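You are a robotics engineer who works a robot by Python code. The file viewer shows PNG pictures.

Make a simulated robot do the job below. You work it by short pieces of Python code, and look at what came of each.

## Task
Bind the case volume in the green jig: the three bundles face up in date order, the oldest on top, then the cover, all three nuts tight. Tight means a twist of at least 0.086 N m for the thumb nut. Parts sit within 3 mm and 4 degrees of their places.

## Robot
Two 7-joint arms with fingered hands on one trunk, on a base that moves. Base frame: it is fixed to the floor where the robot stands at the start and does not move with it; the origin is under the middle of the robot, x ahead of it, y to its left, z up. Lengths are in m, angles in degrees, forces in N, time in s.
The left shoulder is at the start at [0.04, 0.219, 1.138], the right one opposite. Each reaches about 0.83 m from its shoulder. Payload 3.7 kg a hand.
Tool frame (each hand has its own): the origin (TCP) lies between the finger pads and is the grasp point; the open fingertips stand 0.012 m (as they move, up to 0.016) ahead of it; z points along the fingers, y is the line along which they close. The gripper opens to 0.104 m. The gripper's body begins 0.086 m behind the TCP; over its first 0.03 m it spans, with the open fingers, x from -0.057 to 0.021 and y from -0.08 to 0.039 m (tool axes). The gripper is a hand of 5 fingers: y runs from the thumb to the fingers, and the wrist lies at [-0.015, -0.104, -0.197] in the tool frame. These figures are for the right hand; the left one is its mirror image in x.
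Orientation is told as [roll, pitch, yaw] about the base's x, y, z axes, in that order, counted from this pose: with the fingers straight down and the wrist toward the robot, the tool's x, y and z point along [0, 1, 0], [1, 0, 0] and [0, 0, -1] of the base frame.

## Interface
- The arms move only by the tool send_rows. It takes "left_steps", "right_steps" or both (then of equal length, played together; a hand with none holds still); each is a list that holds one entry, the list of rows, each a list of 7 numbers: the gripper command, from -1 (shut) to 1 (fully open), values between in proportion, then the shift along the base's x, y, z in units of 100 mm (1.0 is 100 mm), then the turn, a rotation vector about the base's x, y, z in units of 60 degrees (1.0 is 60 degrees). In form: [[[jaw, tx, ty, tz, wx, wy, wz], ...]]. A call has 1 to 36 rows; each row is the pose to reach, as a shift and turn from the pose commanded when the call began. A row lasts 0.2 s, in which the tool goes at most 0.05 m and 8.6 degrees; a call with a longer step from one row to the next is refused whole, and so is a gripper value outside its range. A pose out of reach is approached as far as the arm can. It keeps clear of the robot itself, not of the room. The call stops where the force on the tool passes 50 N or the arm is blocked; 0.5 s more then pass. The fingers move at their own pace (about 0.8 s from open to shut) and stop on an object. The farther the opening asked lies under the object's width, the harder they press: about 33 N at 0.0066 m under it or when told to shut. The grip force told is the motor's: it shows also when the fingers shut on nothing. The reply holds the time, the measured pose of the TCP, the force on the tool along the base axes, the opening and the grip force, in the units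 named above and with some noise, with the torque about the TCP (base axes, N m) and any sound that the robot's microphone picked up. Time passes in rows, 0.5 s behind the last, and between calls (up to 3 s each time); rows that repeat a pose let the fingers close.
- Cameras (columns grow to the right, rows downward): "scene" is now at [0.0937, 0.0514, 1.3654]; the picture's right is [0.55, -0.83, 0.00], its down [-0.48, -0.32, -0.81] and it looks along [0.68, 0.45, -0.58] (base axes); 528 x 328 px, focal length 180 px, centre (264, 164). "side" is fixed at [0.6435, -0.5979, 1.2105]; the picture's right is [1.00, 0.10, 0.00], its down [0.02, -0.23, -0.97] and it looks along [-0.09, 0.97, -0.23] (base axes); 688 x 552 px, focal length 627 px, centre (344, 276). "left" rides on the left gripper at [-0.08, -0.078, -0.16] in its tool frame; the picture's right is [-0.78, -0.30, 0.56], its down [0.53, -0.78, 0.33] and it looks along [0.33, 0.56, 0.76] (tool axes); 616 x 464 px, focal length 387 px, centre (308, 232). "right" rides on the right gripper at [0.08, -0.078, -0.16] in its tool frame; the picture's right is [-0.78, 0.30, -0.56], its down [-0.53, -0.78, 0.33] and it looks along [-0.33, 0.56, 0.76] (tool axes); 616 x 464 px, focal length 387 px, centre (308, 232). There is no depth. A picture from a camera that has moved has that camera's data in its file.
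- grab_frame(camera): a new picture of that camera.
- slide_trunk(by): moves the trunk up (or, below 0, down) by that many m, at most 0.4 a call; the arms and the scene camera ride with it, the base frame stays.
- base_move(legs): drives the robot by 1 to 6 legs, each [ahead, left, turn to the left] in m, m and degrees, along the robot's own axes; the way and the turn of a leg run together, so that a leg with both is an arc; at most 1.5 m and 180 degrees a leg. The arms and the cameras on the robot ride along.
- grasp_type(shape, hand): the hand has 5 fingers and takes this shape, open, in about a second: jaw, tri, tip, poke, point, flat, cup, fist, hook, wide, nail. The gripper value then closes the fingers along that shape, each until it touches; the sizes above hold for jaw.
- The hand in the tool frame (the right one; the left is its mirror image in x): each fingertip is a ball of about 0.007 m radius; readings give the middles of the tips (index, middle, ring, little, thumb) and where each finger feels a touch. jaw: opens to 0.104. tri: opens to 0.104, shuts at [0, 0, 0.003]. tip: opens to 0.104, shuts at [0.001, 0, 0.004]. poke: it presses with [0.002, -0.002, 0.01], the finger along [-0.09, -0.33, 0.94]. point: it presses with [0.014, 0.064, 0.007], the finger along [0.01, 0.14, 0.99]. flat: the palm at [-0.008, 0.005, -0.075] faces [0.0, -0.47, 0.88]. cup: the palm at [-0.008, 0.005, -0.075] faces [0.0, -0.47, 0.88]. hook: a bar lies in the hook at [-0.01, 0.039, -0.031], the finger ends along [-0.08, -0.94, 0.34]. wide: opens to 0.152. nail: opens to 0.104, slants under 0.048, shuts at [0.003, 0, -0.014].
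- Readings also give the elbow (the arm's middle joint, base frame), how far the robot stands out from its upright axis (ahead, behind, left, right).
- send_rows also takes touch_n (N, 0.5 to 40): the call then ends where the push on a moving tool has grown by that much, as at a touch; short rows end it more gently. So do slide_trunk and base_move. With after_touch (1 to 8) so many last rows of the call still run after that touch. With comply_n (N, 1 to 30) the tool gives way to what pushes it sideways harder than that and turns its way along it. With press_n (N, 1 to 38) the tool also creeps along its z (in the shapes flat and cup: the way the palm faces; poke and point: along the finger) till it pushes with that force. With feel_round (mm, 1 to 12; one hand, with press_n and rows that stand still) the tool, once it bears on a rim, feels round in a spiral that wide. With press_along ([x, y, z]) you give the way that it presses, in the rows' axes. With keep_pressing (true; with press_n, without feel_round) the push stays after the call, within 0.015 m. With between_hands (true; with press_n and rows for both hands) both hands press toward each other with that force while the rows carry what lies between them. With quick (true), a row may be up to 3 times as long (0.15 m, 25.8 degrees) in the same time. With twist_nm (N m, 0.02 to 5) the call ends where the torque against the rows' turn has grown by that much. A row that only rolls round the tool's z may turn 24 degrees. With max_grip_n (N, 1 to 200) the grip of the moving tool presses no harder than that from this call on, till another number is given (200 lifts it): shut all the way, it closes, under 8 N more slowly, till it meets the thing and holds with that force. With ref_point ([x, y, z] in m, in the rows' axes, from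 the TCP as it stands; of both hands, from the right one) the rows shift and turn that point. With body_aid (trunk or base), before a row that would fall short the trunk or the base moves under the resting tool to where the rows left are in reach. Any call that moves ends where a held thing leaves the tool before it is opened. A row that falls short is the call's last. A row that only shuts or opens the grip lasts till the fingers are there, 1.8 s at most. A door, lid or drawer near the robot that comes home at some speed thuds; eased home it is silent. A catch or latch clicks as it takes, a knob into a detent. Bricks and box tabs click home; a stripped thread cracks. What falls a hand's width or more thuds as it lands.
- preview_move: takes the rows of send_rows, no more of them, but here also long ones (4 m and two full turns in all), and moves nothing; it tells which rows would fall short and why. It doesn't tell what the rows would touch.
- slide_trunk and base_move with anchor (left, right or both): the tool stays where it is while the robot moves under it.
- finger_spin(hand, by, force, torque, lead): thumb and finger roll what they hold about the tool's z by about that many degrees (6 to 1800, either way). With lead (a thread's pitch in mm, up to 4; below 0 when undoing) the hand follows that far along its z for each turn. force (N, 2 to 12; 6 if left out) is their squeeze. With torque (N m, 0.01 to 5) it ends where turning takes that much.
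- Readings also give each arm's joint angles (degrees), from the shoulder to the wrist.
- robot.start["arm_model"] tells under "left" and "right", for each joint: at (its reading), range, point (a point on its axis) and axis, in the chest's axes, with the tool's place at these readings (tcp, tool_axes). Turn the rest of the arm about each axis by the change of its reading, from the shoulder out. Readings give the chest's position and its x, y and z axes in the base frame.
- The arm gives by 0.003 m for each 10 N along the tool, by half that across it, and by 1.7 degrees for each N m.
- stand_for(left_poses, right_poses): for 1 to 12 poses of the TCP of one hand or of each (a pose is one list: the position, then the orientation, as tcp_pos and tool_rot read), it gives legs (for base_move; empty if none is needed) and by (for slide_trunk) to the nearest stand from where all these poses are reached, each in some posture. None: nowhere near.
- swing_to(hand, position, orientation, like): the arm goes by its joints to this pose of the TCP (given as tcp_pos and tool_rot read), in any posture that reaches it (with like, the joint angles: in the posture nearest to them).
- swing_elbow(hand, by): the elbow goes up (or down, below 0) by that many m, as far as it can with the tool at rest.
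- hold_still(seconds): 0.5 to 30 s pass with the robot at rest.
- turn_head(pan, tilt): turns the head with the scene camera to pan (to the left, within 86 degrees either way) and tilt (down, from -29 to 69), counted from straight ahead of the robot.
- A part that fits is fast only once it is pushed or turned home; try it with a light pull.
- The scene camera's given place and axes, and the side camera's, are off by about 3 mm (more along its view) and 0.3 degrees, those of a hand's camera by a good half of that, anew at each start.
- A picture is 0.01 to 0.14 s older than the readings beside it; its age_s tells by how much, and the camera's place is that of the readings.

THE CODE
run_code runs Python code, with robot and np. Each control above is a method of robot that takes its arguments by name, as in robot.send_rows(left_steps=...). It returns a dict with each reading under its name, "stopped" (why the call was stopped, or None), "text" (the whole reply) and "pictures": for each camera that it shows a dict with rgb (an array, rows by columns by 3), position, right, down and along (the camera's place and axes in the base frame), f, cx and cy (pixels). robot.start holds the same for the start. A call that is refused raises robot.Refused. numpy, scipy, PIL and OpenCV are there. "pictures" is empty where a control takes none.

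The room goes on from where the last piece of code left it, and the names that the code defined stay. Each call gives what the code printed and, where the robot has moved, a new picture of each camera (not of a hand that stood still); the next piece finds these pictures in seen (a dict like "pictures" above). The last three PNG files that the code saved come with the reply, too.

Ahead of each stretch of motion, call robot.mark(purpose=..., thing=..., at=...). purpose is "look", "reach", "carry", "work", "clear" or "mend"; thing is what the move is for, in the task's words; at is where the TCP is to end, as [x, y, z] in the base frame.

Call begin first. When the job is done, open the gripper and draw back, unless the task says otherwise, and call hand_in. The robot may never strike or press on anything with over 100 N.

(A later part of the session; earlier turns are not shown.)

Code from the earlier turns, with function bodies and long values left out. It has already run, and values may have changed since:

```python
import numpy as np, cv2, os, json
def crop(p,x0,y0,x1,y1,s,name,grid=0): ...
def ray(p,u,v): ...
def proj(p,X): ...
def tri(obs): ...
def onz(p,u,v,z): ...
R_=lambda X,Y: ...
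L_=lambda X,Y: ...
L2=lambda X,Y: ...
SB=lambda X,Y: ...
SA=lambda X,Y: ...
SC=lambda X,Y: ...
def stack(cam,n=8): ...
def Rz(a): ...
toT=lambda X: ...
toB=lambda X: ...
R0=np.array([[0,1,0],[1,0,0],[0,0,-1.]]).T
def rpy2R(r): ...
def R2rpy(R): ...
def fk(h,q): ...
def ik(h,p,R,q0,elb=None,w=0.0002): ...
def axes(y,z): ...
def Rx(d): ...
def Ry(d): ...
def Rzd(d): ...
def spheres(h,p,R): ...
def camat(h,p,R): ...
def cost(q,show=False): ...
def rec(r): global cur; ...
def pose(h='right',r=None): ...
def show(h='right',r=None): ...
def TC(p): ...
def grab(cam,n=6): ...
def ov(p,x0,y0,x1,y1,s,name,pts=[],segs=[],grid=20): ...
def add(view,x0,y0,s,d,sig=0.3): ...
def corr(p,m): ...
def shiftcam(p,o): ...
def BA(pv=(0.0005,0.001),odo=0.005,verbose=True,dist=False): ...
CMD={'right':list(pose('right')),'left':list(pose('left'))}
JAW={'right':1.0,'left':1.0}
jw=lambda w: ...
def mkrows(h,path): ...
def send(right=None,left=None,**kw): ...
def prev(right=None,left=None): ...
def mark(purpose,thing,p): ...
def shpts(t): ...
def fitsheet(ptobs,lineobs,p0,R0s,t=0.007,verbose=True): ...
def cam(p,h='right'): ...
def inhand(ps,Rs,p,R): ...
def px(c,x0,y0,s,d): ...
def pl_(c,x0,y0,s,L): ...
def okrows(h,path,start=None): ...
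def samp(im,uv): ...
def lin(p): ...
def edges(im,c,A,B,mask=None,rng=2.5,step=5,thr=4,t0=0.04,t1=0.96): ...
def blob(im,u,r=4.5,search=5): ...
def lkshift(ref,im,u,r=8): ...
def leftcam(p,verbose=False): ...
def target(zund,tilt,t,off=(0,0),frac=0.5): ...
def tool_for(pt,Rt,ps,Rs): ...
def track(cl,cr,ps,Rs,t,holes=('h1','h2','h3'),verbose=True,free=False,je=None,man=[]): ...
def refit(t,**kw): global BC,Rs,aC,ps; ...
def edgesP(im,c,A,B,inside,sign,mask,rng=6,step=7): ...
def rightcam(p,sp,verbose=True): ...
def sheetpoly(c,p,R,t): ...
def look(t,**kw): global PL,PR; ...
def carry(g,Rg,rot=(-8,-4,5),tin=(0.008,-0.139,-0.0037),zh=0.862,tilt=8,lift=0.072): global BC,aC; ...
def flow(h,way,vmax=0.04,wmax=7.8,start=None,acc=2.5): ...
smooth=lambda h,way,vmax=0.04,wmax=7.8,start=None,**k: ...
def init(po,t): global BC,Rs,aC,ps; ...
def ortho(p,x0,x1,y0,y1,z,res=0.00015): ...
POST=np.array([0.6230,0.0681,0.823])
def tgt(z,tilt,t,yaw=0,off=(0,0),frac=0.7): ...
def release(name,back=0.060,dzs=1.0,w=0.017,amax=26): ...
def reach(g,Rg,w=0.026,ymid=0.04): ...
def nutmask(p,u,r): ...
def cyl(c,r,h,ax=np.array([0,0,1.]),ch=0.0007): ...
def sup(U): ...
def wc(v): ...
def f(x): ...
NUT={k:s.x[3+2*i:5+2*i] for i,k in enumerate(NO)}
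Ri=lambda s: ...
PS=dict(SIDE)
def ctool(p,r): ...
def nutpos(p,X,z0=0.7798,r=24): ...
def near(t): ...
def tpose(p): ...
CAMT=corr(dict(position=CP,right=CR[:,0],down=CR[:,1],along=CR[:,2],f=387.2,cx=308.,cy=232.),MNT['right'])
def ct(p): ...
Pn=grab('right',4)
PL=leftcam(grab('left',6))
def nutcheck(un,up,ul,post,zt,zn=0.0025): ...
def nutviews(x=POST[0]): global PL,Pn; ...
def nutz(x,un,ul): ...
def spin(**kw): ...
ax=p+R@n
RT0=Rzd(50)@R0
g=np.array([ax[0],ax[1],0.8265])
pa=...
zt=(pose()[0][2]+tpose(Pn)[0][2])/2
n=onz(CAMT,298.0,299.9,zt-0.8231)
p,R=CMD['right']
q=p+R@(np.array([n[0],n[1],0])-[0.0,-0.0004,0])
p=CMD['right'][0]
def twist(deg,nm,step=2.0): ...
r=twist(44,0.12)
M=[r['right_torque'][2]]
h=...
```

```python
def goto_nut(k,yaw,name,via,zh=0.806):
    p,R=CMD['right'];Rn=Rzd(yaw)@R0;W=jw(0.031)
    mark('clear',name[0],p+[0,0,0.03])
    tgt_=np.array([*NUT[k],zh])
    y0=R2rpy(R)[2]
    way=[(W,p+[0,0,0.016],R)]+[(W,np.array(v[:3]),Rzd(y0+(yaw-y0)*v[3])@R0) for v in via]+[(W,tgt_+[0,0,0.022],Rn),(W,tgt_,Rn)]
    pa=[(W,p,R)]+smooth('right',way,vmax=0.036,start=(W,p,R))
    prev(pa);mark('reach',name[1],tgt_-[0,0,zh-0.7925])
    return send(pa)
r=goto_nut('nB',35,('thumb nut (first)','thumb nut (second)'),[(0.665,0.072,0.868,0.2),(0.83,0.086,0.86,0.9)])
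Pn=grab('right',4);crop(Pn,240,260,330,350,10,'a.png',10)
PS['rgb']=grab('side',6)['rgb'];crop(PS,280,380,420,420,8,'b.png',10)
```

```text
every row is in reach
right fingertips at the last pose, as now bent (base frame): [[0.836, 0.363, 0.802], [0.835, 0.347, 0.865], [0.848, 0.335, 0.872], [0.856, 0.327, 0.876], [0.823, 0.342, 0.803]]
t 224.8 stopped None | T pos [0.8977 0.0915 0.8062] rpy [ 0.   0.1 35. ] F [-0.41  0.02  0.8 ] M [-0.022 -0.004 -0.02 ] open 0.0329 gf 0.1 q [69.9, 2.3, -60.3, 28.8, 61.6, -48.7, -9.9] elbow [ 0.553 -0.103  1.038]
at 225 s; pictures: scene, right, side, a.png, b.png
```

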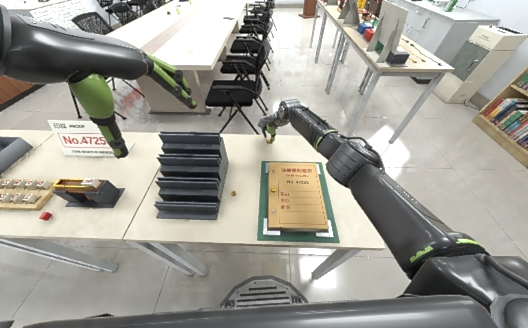

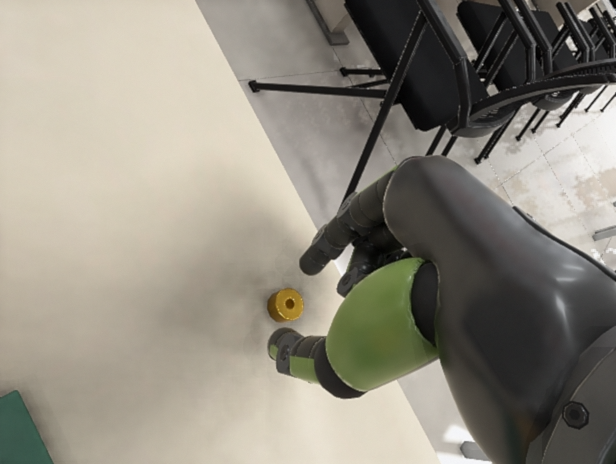

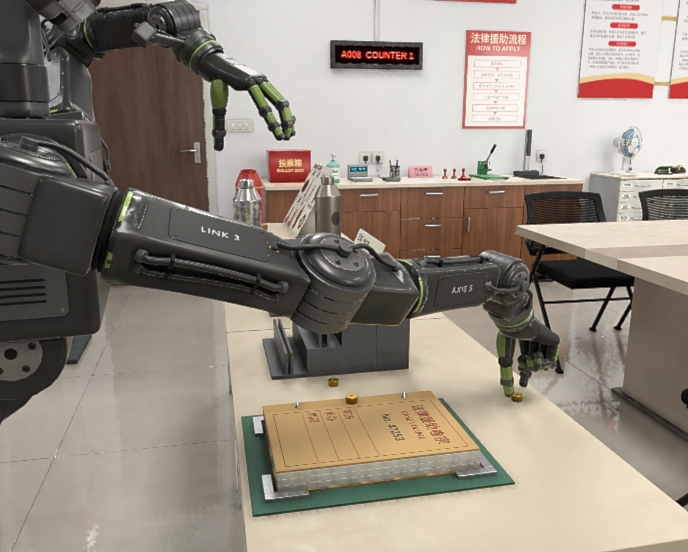

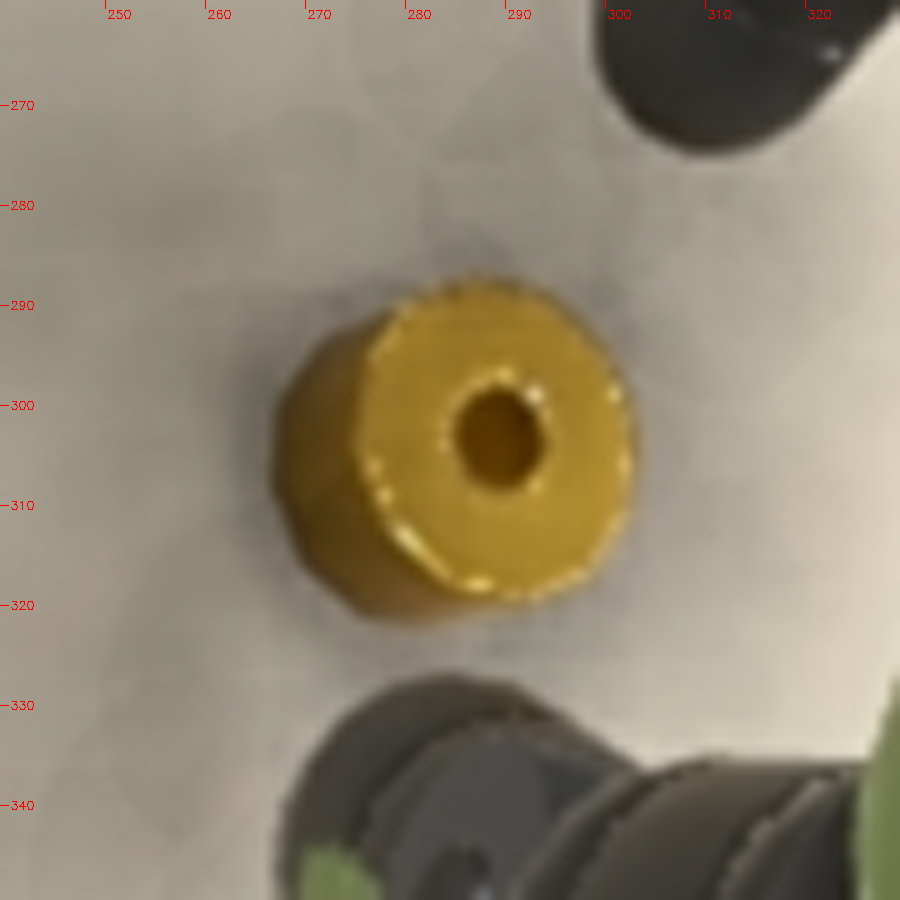

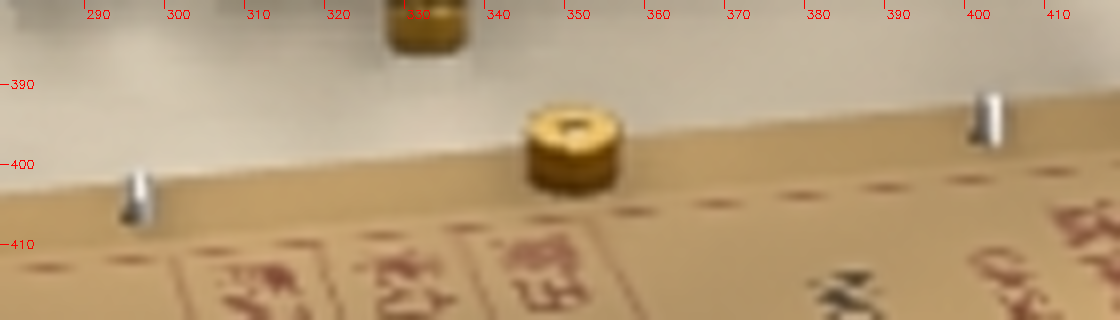

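```python
def pick(un,name,post):
    global Pn
    zt=(pose()[0][2]+tpose(Pn)[0][2])/2;n=onz(CAMT,*un,zt-0.790);print(zt,n)
    p,R=CMD['right'];q=p+R@(np.array([n[0],n[1],0])-[0.0,-0.0005,0]);dz=zt-0.7925
    r=send([(JAW['right'],q-[0,0,d],R) for d in(dz*0.35,dz*0.7,dz-0.0015,dz-0.0005,dz+0.0005,dz+0.0015,dz+0.0025,dz+0.0035)],touch_n=2.0);print(r.get('right_touch'))
    CMD['right'][1]=R;p=CMD['right'][0]
    r=send([(-1,p,R)],max_grip_n=7);print(r['right_fingertips'],r.get('right_touch'))
    Pn=grab('right',4);crop(Pn,250,260,340,350,10,'a.png',10);return r
r=pick((290.0,303.7),'thumb nut (second)',POST+[0.08,0,0])
```

```text
0.806700127349177 [-0.0014  0.0013  0.0167]
t 226.7 stopped stopped in row 7 (right hand): the force on the tool changed by as much as was asked; the commanded pose now lies on the row's line, as far along as the tool got | T pos [0.9019 0.091  0.793 ] rpy [ 0.1  0.1 35. ] F [-0.54  0.27  0.9 ] M [ 0.022  0.004 -0.02 ] open 0.0322 gf 0.1 q [70.6, -1.4, -58.5, 19.9, 63.7, -45.8, -16.1] elbow [ 0.551 -0.079  1.041]
[[0.003, 0.024, 0.0122], None, None, None, None]
t 227.4 stopped None | T pos [0.9001 0.0913 0.7925] rpy [ 0.  0. 35.] F [-0.35  0.21  1.1 ] M [ 0.017 -0.047 -0.02 ] open 0.0184 gf 0.0 q [70.3, -0.8, -58.7, 21.1, 63.3, -45.9, -15.4] elbow [ 0.551 -0.084  1.043]
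[[0.0001, 0.016, 0.0038], [-0.0086, -0.0035, -0.0471], [-0.0243, -0.0074, -0.0561], [-0.0375, -0.0089, -0.0621], [-0.0008, -0.0159, 0.0032]] [[0.0026, 0.0179, 0.0118], None, None, None, None]
at 228 s; pictures: scene, right, side, a.png
```

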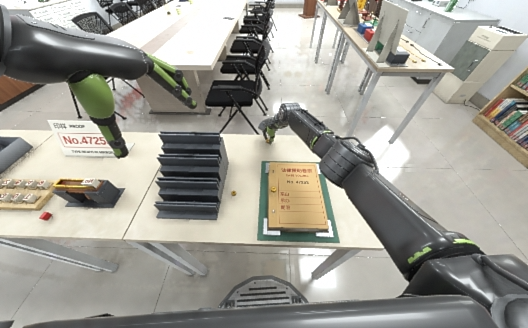

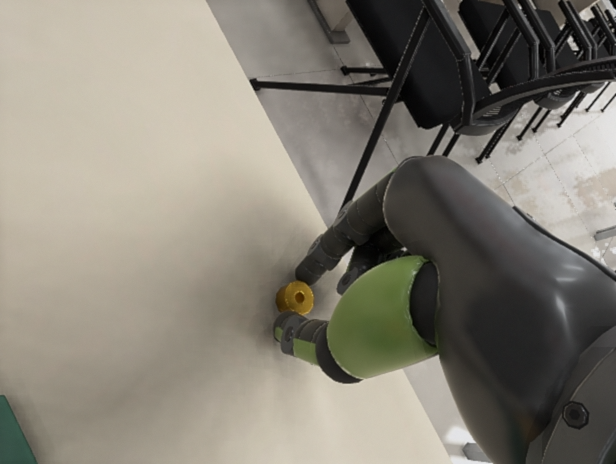

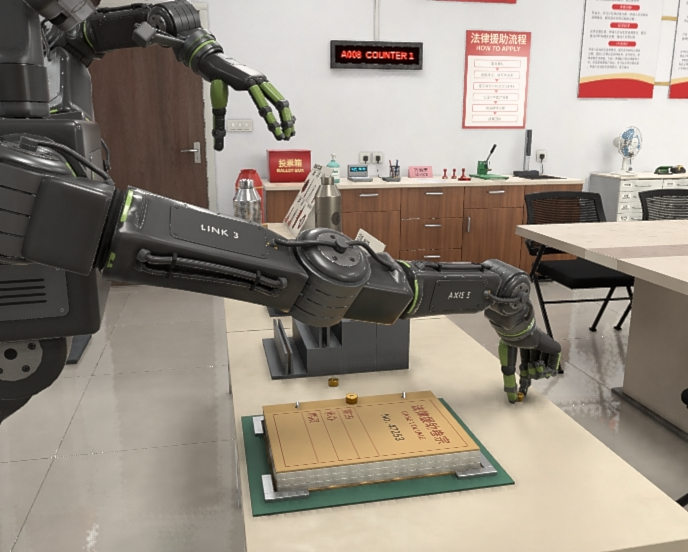

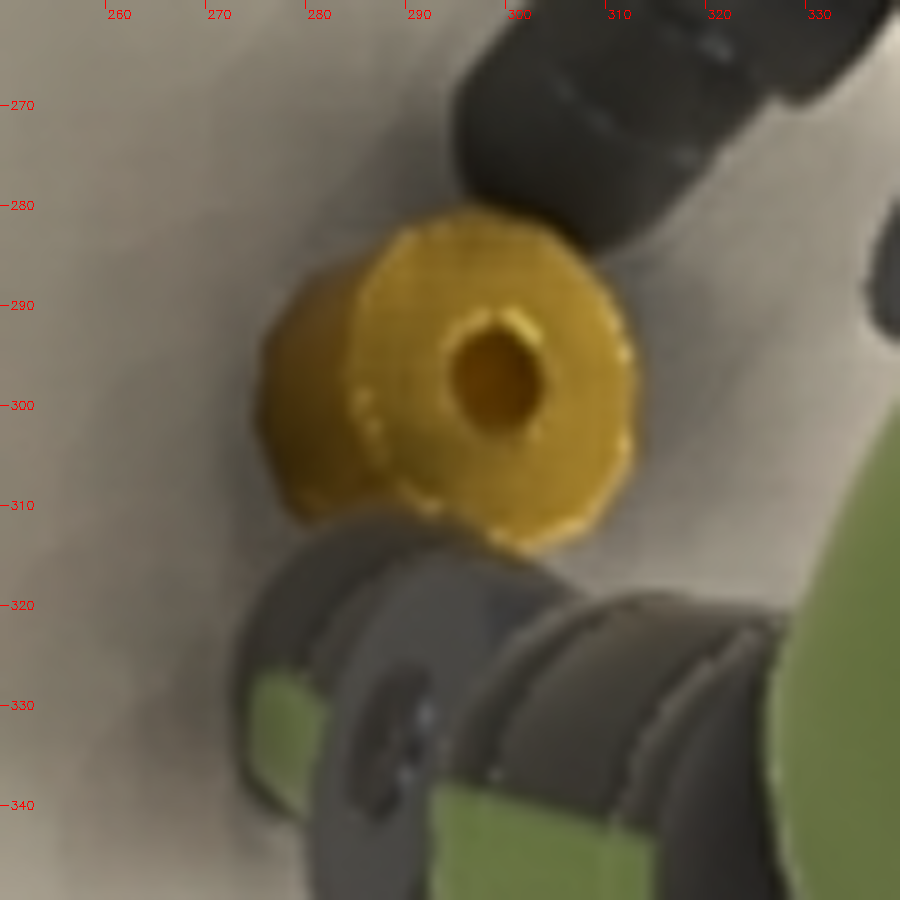

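```python
p,R=CMD['right']
r=send([(-1,p,R)]*3);print(r['right_fingertips'],r.get('right_touch'))
Pn=grab('right',4);crop(Pn,250,260,340,350,10,'a.png',10)
```

```text
t 228.6 stopped None | T pos [0.9006 0.0902 0.7931] rpy [ 0.   0.1 34.8] F [0.66 0.11 1.7 ] M [ 0.032  0.001 -0.02 ] open 0.0132 gf 7.3 q [70.3, -0.8, -58.7, 21.2, 63.3, -46.0, -15.3] elbow [ 0.551 -0.084  1.043]
[[0.0009, 0.0136, 0.0037], [-0.0082, -0.0035, -0.0548], [-0.0248, -0.0069, -0.0622], [-0.0363, -0.0076, -0.0681], [0.0001, -0.013, 0.0029]] [[0.0015, 0.0101, 0.0056], None, None, None, [0.0004, -0.0079, 0.0025]]
at 229 s; pictures: scene, side, a.png
```

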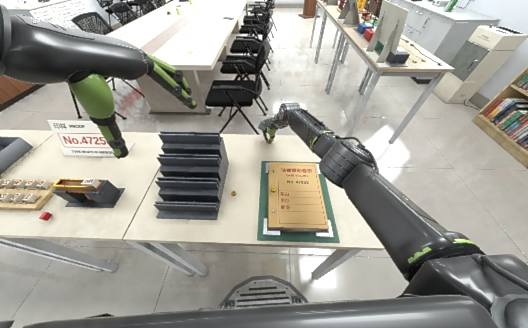

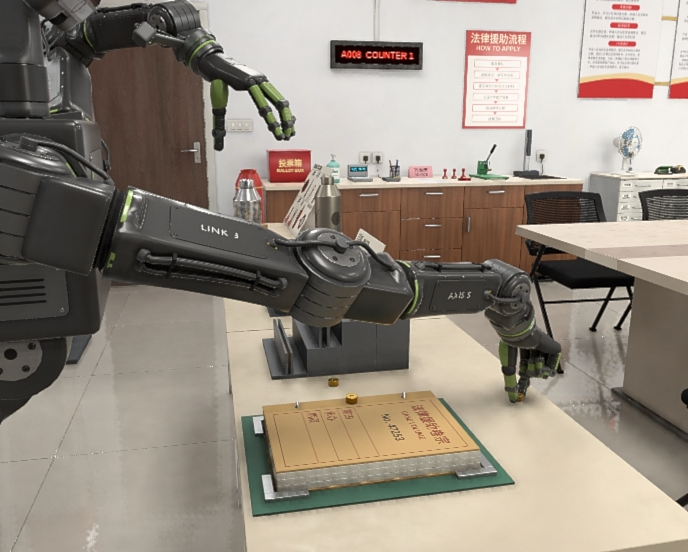

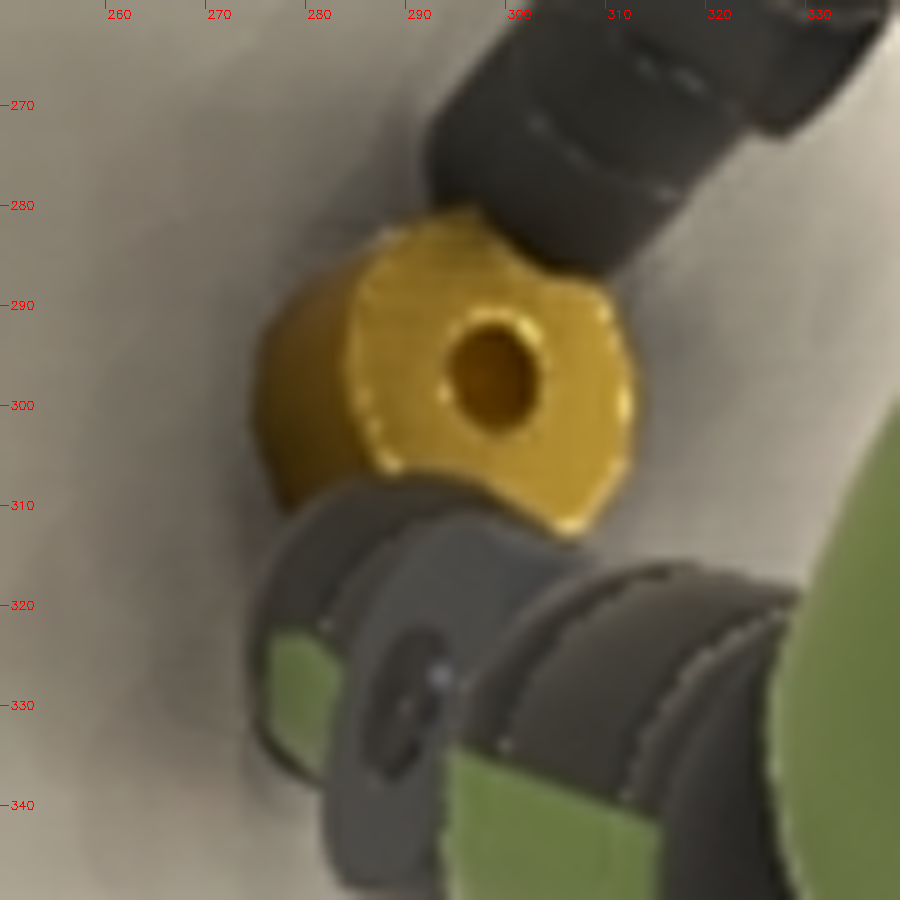

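```python
def to_post(post,un,name,via,yaw=45):
    global Pn,PL
    p,R=CMD['right'];n=onz(CAMT,*un,0.0025);Rp=Rzd(yaw)@R0;y0=R2rpy(R)[2]
    hv=np.array([post[0],post[1],0.852])-Rp@[n[0],n[1],0]
    way=[(-1,p+[0,0,0.035],R)]+[(-1,np.array(v[:3]),Rzd(y0+(yaw-y0)*v[3])@R0) for v in via]+[(-1,hv,Rp)]
    s=(-1,p+[0,0,0.012],R);pa=[(-1,p+[0,0,0.005],R),s]+smooth('right',way,vmax=0.03,start=s)
    prev(pa);mark('carry',name,hv-[0,0,0.022]);r=send(pa);print(r['right_fingertips'],r.get('right_touch'))
    Pn=grab('right',4);crop(Pn,240,260,330,350,10,'a.png',10)
    PL=leftcam(grab('left',6));u=proj(PL,post+[0,0,0.012]).astype(int);print(u-25);crop(PL,u[0]-25,u[1]-25,u[0]+25,u[1]+25,16,'b.png',10)
    PS['rgb']=grab('side',6)['rgb'];u=proj(PS,post+[0,0,0.01]).astype(int);print(u-25)
    ov(PS,u[0]-25,u[1]-25,u[0]+25,u[1]+25,16,'c.png',[post+[0,0,z] for z in(-0.01,0,0.02)],grid=10);return r
PF=POST+[0.0793,0,0]
r=to_post(PF,(299.0,297.4),'thumb nut (second)',[(0.85,0.086,0.86,0.3),(0.74,0.072,0.868,0.9)])
```

```text
every row is in reach
right fingertips at the last pose, as now bent (base frame): [[0.656, 0.285, 0.848], [0.656, 0.266, 0.906], [0.669, 0.254, 0.914], [0.678, 0.248, 0.92], [0.644, 0.261, 0.849]]
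t 231.8 stopped None | T pos [0.7006 0.0667 0.8528] rpy [ 0.1 -0.1 44.8] F [0.13 0.07 0.6 ] M [ 0.032 -0.031 -0.02 ] open 0.0121 gf 6.6 q [56.0, 33.9, -62.1, 103.7, 51.4, -67.7, 21.3] elbow [ 0.498 -0.272  0.997]
[[0.001, 0.0127, 0.0036], [-0.0081, -0.0016, -0.0591], [-0.0252, -0.0037, -0.0648], [-0.0368, -0.0046, -0.071], [0.0019, -0.013, 0.0026]] [[0.001, 0.0098, 0.0041], None, None, None, [0.0013, -0.0081, 0.0029]]
[411 187]
[379 360]
at 232 s; pictures: scene, right, side, a.png, b.png, c.png
```

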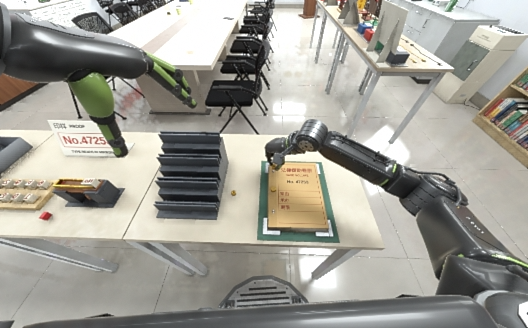

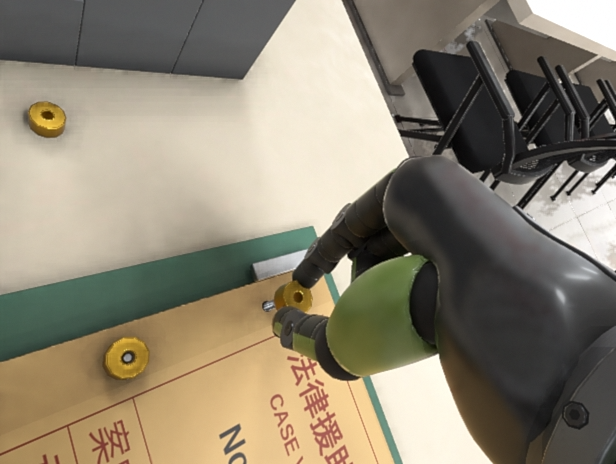

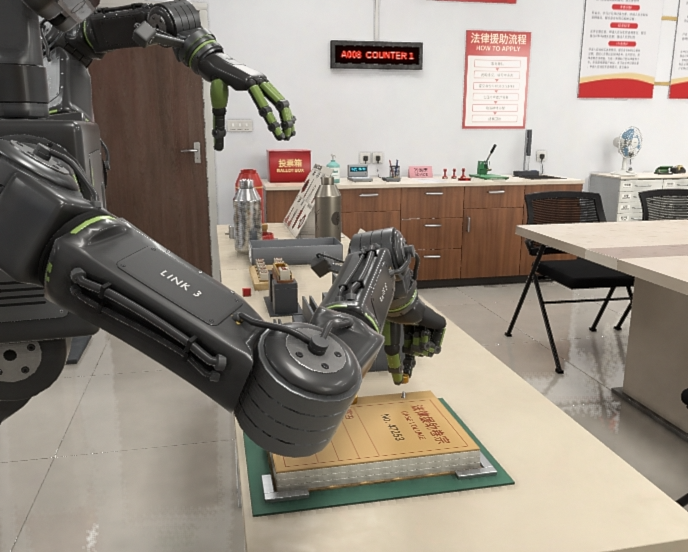

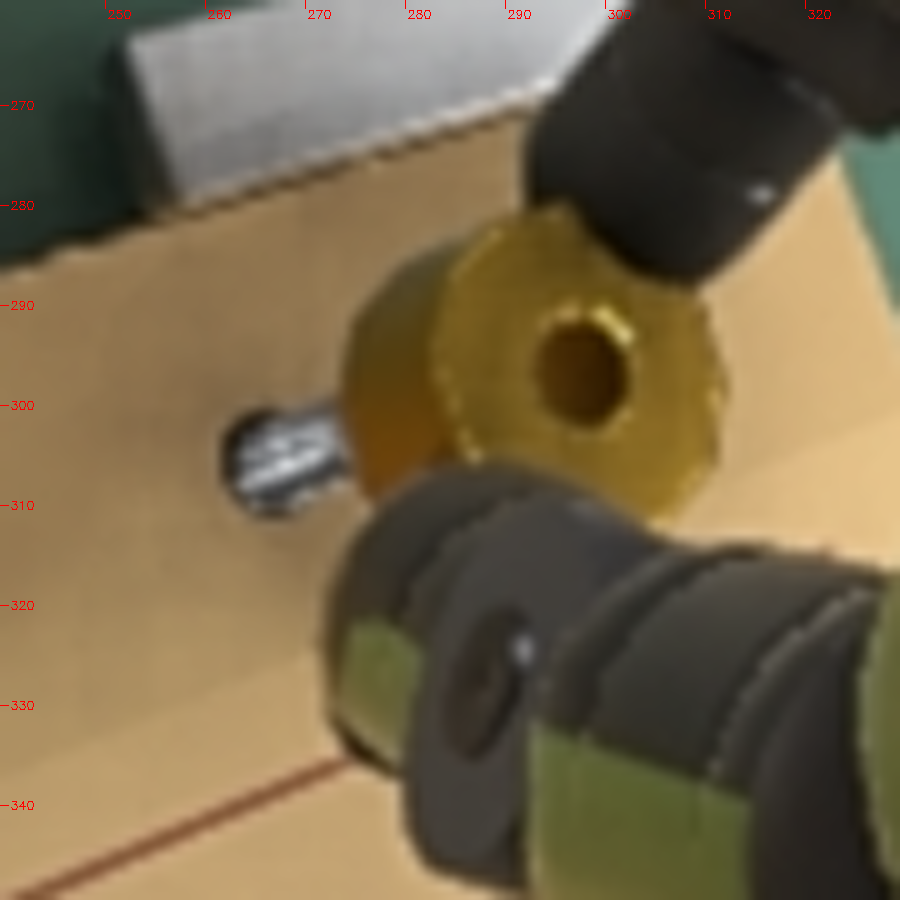

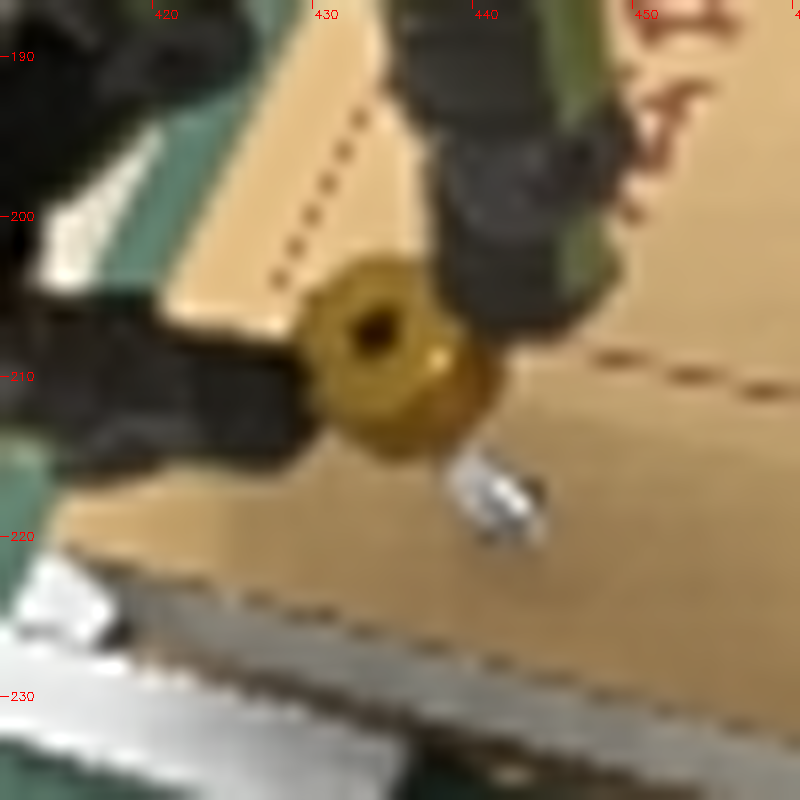

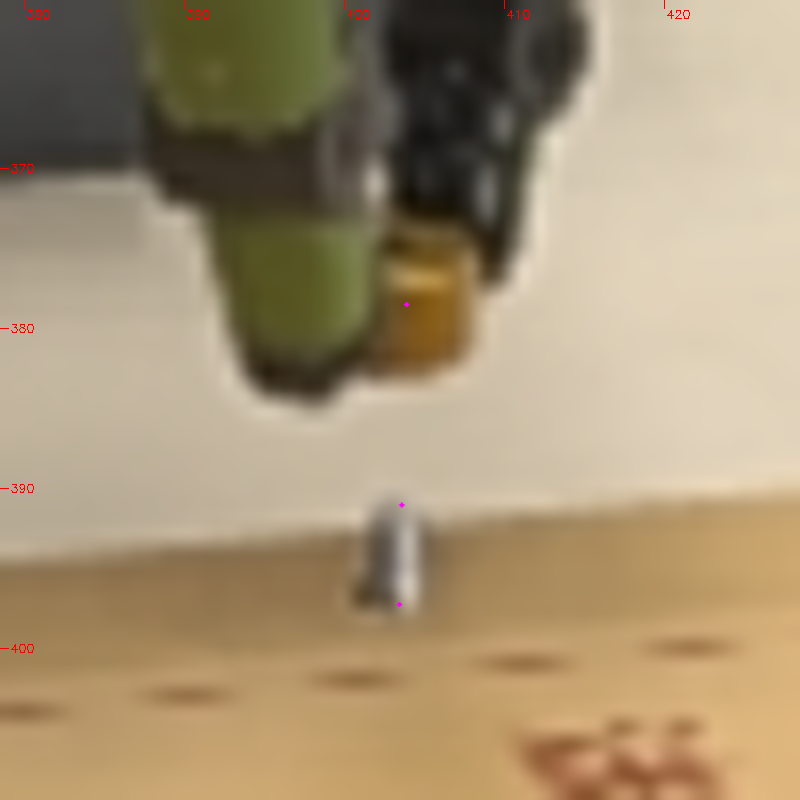

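```python
zt=(pose()[0][2]+tpose(Pn)[0][2]+CMD['right'][0][2])/3
pl_tip=onz(PL,411+470/16,187+472/16,0.8218);print(zt,pl_tip)
n,d1,d2=nutcheck((298.3,297.4),(274.2,304.4),(434.5,207.75),pl_tip,zt)
```

```text
0.852718071552249 [0.7024 0.0685 0.8218]
nut in tool [0.0021 0.     0.0025] post in tool [0.0013 0.0024 0.0305] 
nut minus post, right cam [-2.3 -1.1 28. ]  left cam [-3.3 -1.6 28.4]
at 232 s; pictures: none, as the robot has not moved
```

```python
show(); print(cur['text'][-1500:])
Pn=grab('right',4);crop(Pn,240,260,330,350,10,'a.png',10)
PL=leftcam(grab('left',6));u=proj(PL,PF+[0,0,0.012]).astype(int);print(u-25);crop(PL,u[0]-25,u[1]-25,u[0]+25,u[1]+25,16,'b.png',10)
PS['rgb']=grab('side',6)['rgb'];u=proj(PS,PF+[0,0,0.01]).astype(int);print(u-25)
ov(PS,u[0]-25,u[1]-25,u[0]+25,u[1]+25,16,'c.png',[PF+[0,0,z] for z in(-0.01,0,0.02)],grid=10)
print(tpose(Pn))
```

```text
t 231.8 stopped None | T pos [0.7006 0.0667 0.8528] rpy [ 0.1 -0.1 44.8] F [0.13 0.07 0.6 ] M [ 0.032 -0.031 -0.02 ] open 0.0121 gf 6.6 q [56.0, 33.9, -62.1, 103.7, 51.4, -67.7, 21.3] elbow [ 0.498 -0.272  0.997]
t: 231.8
left_tcp_pos: [0.402, 0.3862, 1.1862]
left_tool_rot: [4.0, -9.0, -19.8]
left_force: [-0.4, 0.0, -0.1]
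left_torque: [0.0, 0.0, -0.01]
left_opening: 0.1036
left_gripper_force: 0.1
left_shape: jaw
left_fingertips: [[-0.0056, 0.058, 0.0034], [0.0106, 0.0594, 0.0042], [0.0282, 0.0599, -0.0004], [0.043, 0.0568, -0.0192], [-0.0003, -0.0593, 0.0027]]
left_joint angles: [7.6, 130.3, 35.8, 131.4, 132.8, -45.1, 15.3]
left_elbow: [0.0157, 0.5685, 1.3509]
right_tcp_pos: [0.6491, 0.272, 0.8528]
right_tool_rot: [0.1, -0.1, 62.1]
right_force: [0.1, 0.1, 0.6]
right_torque: [0.04, -0.02, -0.02]
right_opening: 0.0121
right_gripper_force: 6.6
right_shape: tip
right_fingertips: [[0.001, 0.0127, 0.0036], [-0.0081, -0.0016, -0.0591], [-0.0252, -0.0037, -0.0648], [-0.0368, -0.0046, -0.071], [0.0019, -0.013, 0.0026]]
right_touch: [[0.001, 0.0098, 0.0041], -, -, -, [0.0013, -0.0081, 0.0029]]
right_joint angles: [56.0, 33.9, -62.1, 103.7, 51.4, -67.7, 21.3]
right_elbow: [0.5569, -0.1119, 0.997]
right joints allow a turn about the tool's z of: [150.0, -170.0]
trunk travel left (down, up): [-0.377, 0.095]
robot x, y, heading: [0.1596, 0.1385, 22.1]
stands out: [0.56, 0.359, 0.529, 0.455]
chest position: [0.1619, 0.139, 1.1389]
chest axes: [[0.9258, 0.3781, -0.001], [-0.3781, 0.9258, -0.0004], [0.0008, 0.0008, 1.0]]
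head pan, tilt: [-3.1, 50.0]
[411 187]
[379 360]
(array([0.7004, 0.0661, 0.8534]), array([[-0.7043,  0.7099, -0.0022],
       [ 0.7099,  0.7043,  0.0039],
       [ 0.0044,  0.0012, -1.    ]]))
at 232 s; pictures: a.png, b.png, c.png
```

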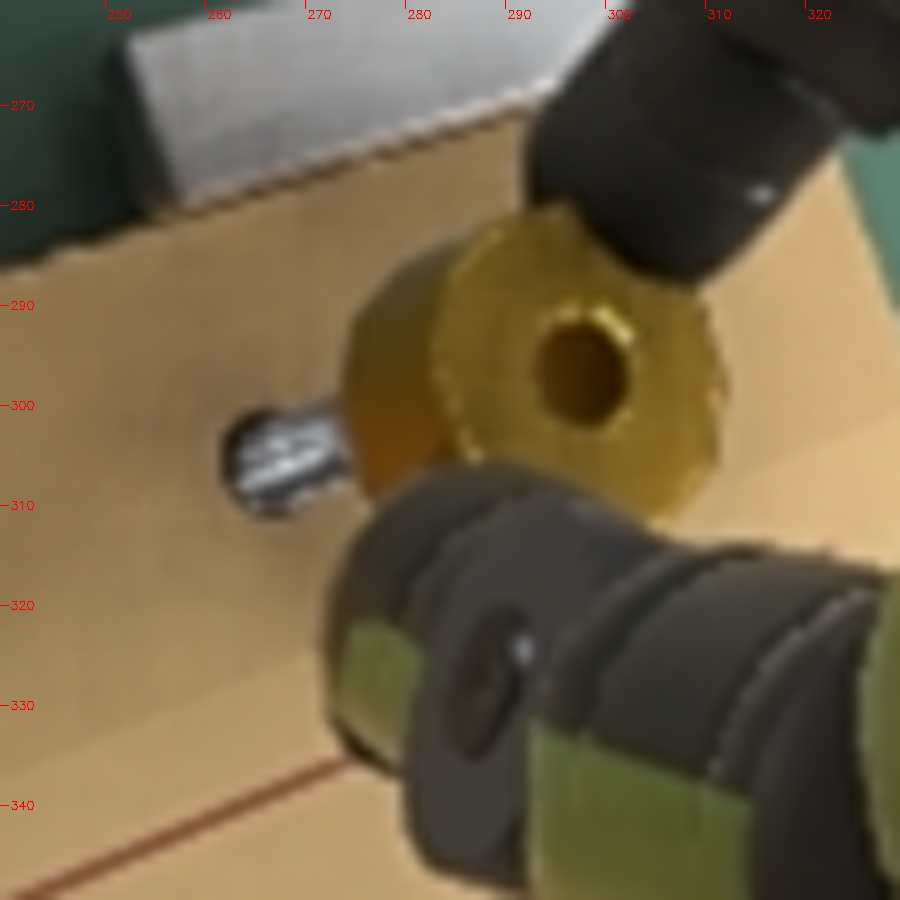

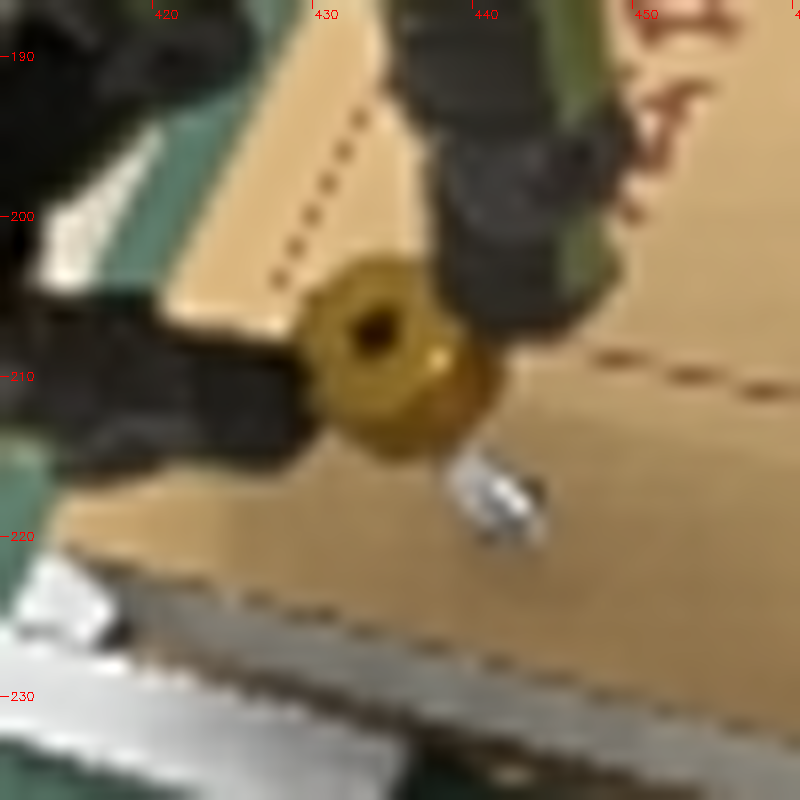

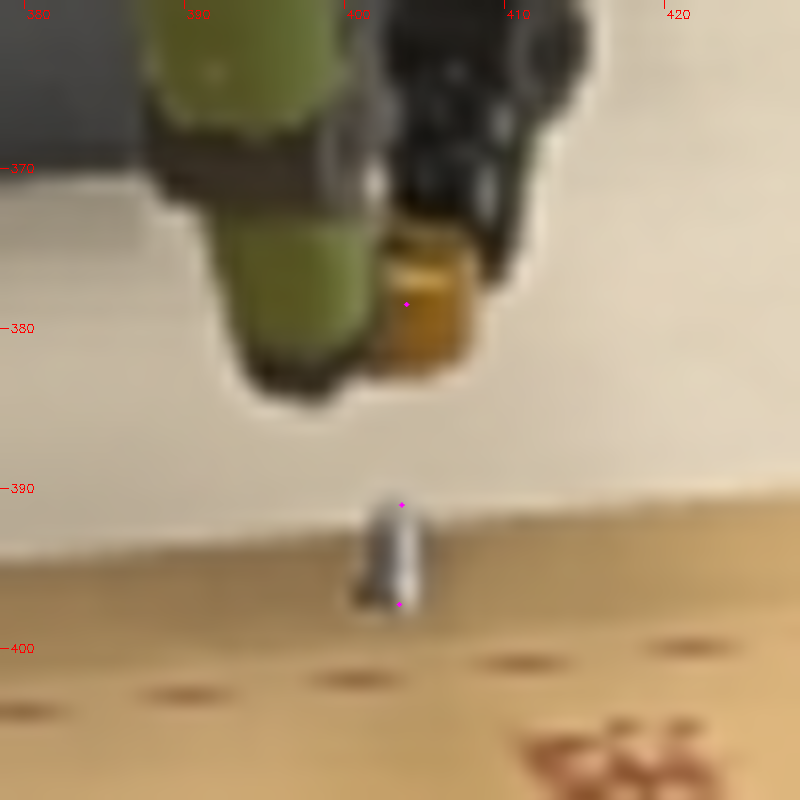

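```python
p,R=CMD['right'];q=p+[0.0022,0.0012,0]
pa=[(-1,np.array([q[0],q[1],z]),R) for z in(0.846,0.841,0.839)]
prev(pa)
mark('carry','second thumb nut onto the far post',[0.7028,0.0679,0.830])
r=send(pa)
Pn=grab('right',4);crop(Pn,240,260,330,350,10,'a.png',10)
PL=leftcam(grab('left',6));u=proj(PL,PF+[0,0,0.012]).astype(int);print(u-25);crop(PL,u[0]-25,u[1]-25,u[0]+25,u[1]+25,16,'b.png',10)
PS['rgb']=grab('side',6)['rgb'];u=proj(PS,PF+[0,0,0.01]).astype(int);print(u-25)
ov(PS,u[0]-25,u[1]-25,u[0]+25,u[1]+25,16,'c.png',[PF+[0,0,z] for z in(-0.01,0,0.02)],grid=10)
print(tpose(Pn))
```

```text
every row is in reach
right fingertips at the last pose, as now bent (base frame): [[0.657, 0.286, 0.835], [0.658, 0.269, 0.898], [0.672, 0.259, 0.904], [0.682, 0.252, 0.91], [0.644, 0.264, 0.836]]
t 232.6 stopped None | T pos [0.7038 0.067  0.8404] rpy [ 0.2 -0.1 44.9] F [-0.07  0.13 -0.4 ] M [-0.003 -0.01   0.02 ] open 0.0121 gf 7.1 q [55.7, 33.6, -63.6, 102.0, 50.7, -65.5, 21.0] elbow [ 0.498 -0.27   0.992]
[411 187]
[379 360]
(array([0.7036, 0.0678, 0.8405]), array([[-0.7056,  0.7087, -0.0013],
       [ 0.7086,  0.7056,  0.0037],
       [ 0.0034,  0.0017, -1.    ]]))
at 233 s; pictures: scene, right, side, a.png, b.png, c.png
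```

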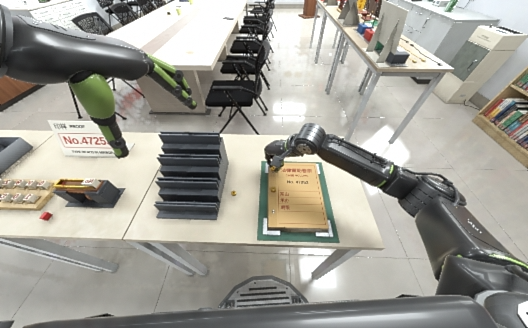

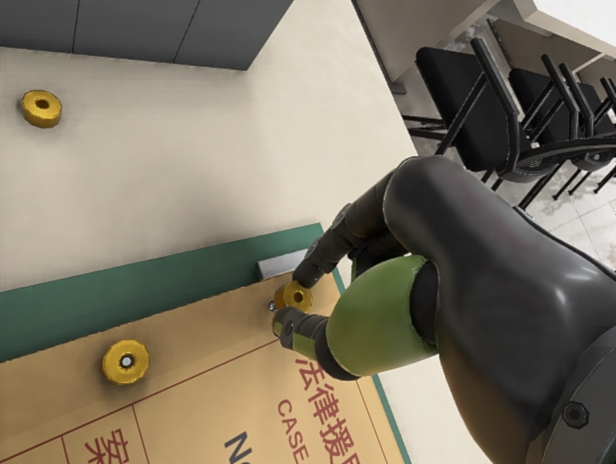

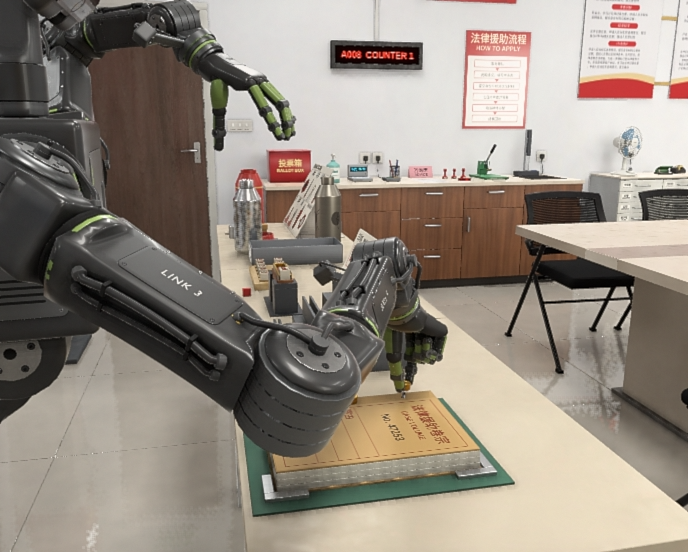

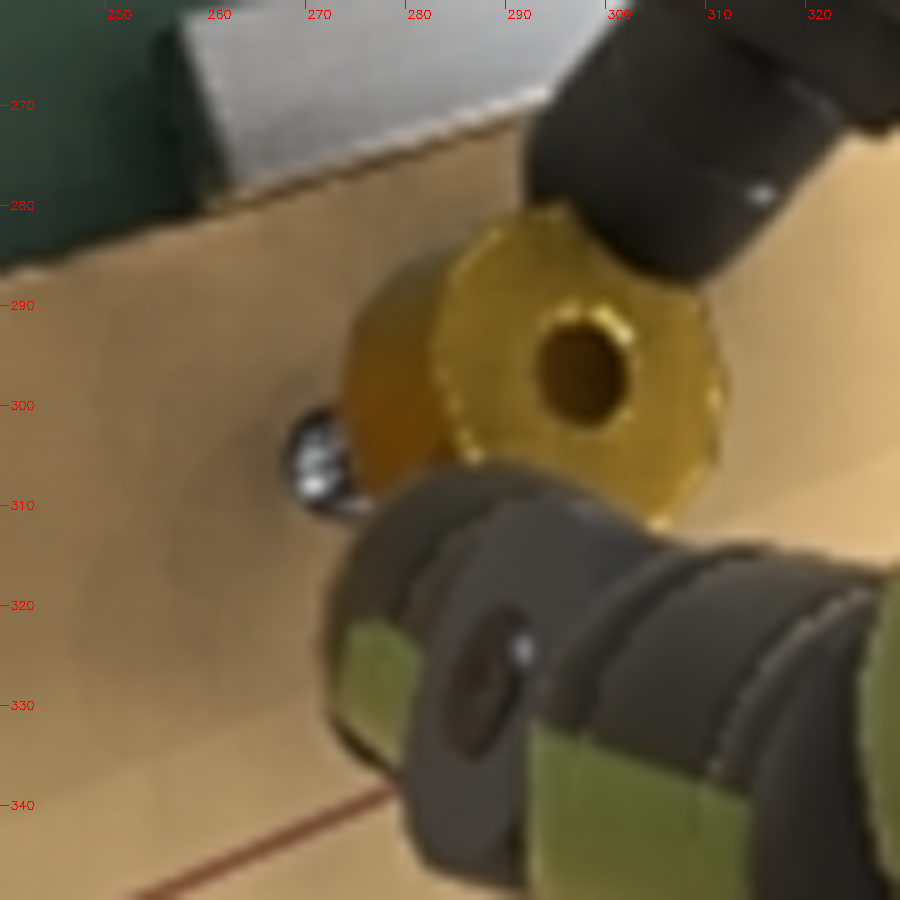

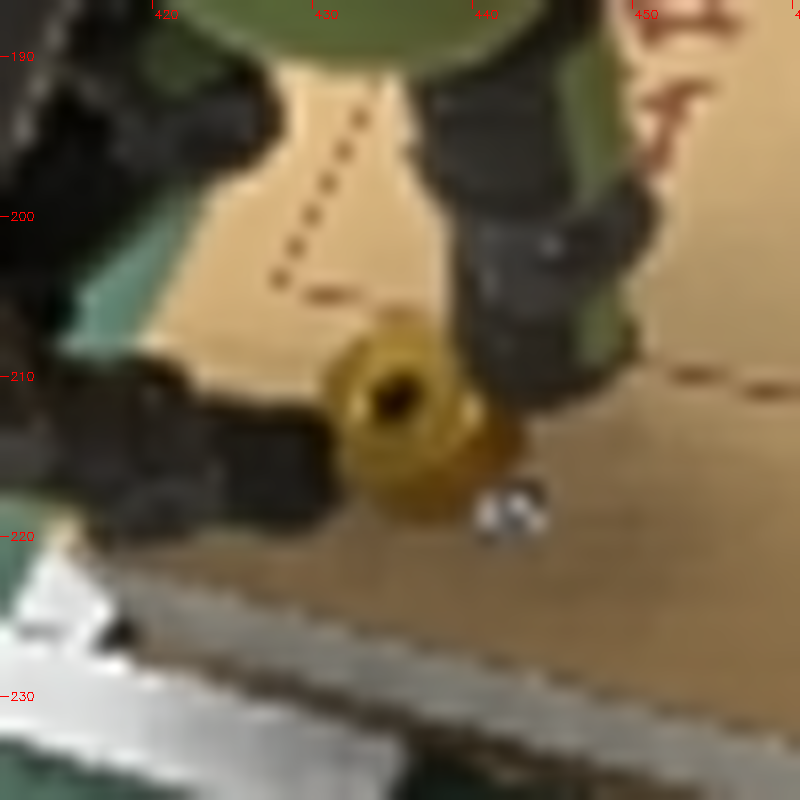

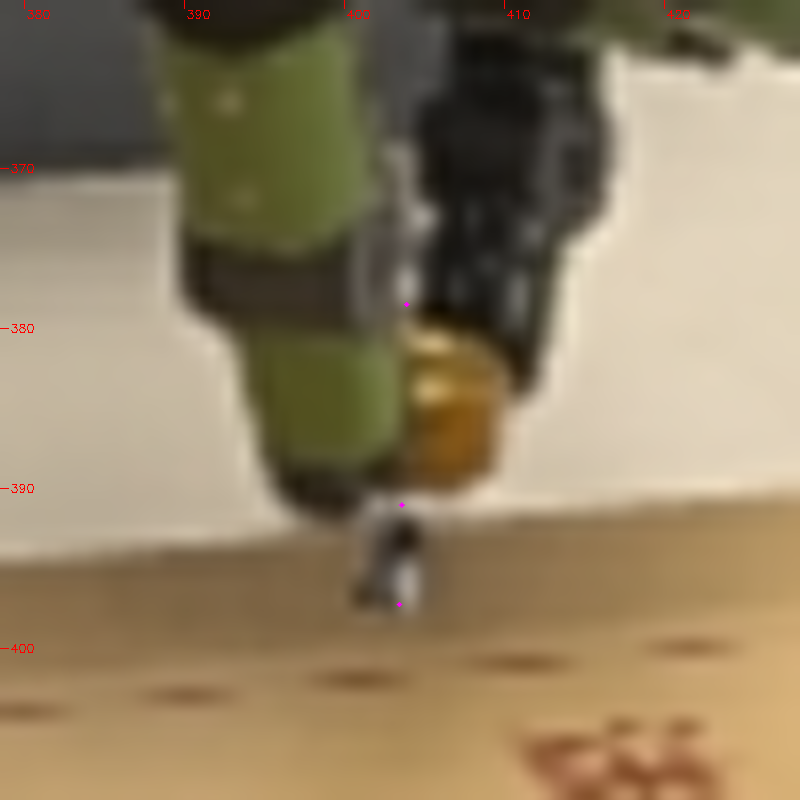

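```python
zt=0.8404
R=pose()[1]
n=onz(CAMT,297.7,296.8,0.0025);q=onz(CAMT,273.0,305.6,zt-0.8127);print(n,q,R@(n-q)*1000)
m=onz(PL,435.1,211.3,zt-0.0025);b=onz(PL,442.3,218.6,0.8127);print(m,b,(m-b)*1000)
for u in [(410.0,385),(403.3,395)]: print(u)
print(proj(PS,[0.7023,0.0681,0.833]),proj(PS,[0.7023+0.0085,0.0681,0.833]),proj(PS,[0.7023,0.0681,0.818]))
```

```text
[0.0025 0.0001 0.0025] [0.0029 0.0002 0.0277] [ 0.2094 -0.3999 25.1985]
[0.7039 0.0679 0.8379] [0.7037 0.0681 0.8127] [ 0.2395 -0.2332 25.2   ]
(410.0, 385)
(403.3, 395)
[404.236  385.2816] [409.7117 384.8119] [404.0103 394.6437]
at 233 s; pictures: none, as the robot has not moved
```

```python
p,R=CMD['right'];off=p[2]-0.8404
q=p+[-0.0002,0.0003,0]
zs=[0.838,0.8365,0.835,0.8335,0.832,0.8305,0.829,0.8278]
r=send([(-1,np.array([q[0],q[1],z+off]),R) for z in zs],touch_n=2.0);print(r.get('right_touch'),r['right_fingertips'])
nutviews(0.7023)
```

```text
t 234.6 stopped stopped in row 8 (right hand): the force on the tool changed by as much as was asked; the commanded pose now lies on the row's line, as far along as the tool got | T pos [0.7034 0.0684 0.8289] rpy [ 0.3 -0.1 44.8] F [ 0.36 -0.85  0.3 ] M [0.025 0.013 0.01 ] open 0.0125 gf 7.7 q [54.6, 33.4, -64.0, 101.4, 49.7, -64.3, 20.9] elbow [ 0.498 -0.271  0.987]
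[[0.0015, 0.0089, 0.0039], None, None, None, [0.0008, -0.0079, 0.003]] [[0.001, 0.0127, 0.0036], [-0.0081, -0.0016, -0.0591], [-0.0252, -0.0037, -0.0648], [-0.0368, -0.0046, -0.071], [0.001, -0.0145, 0.0033]]
at 235 s; pictures: scene, right, side, a.png, b.png, c.png
```

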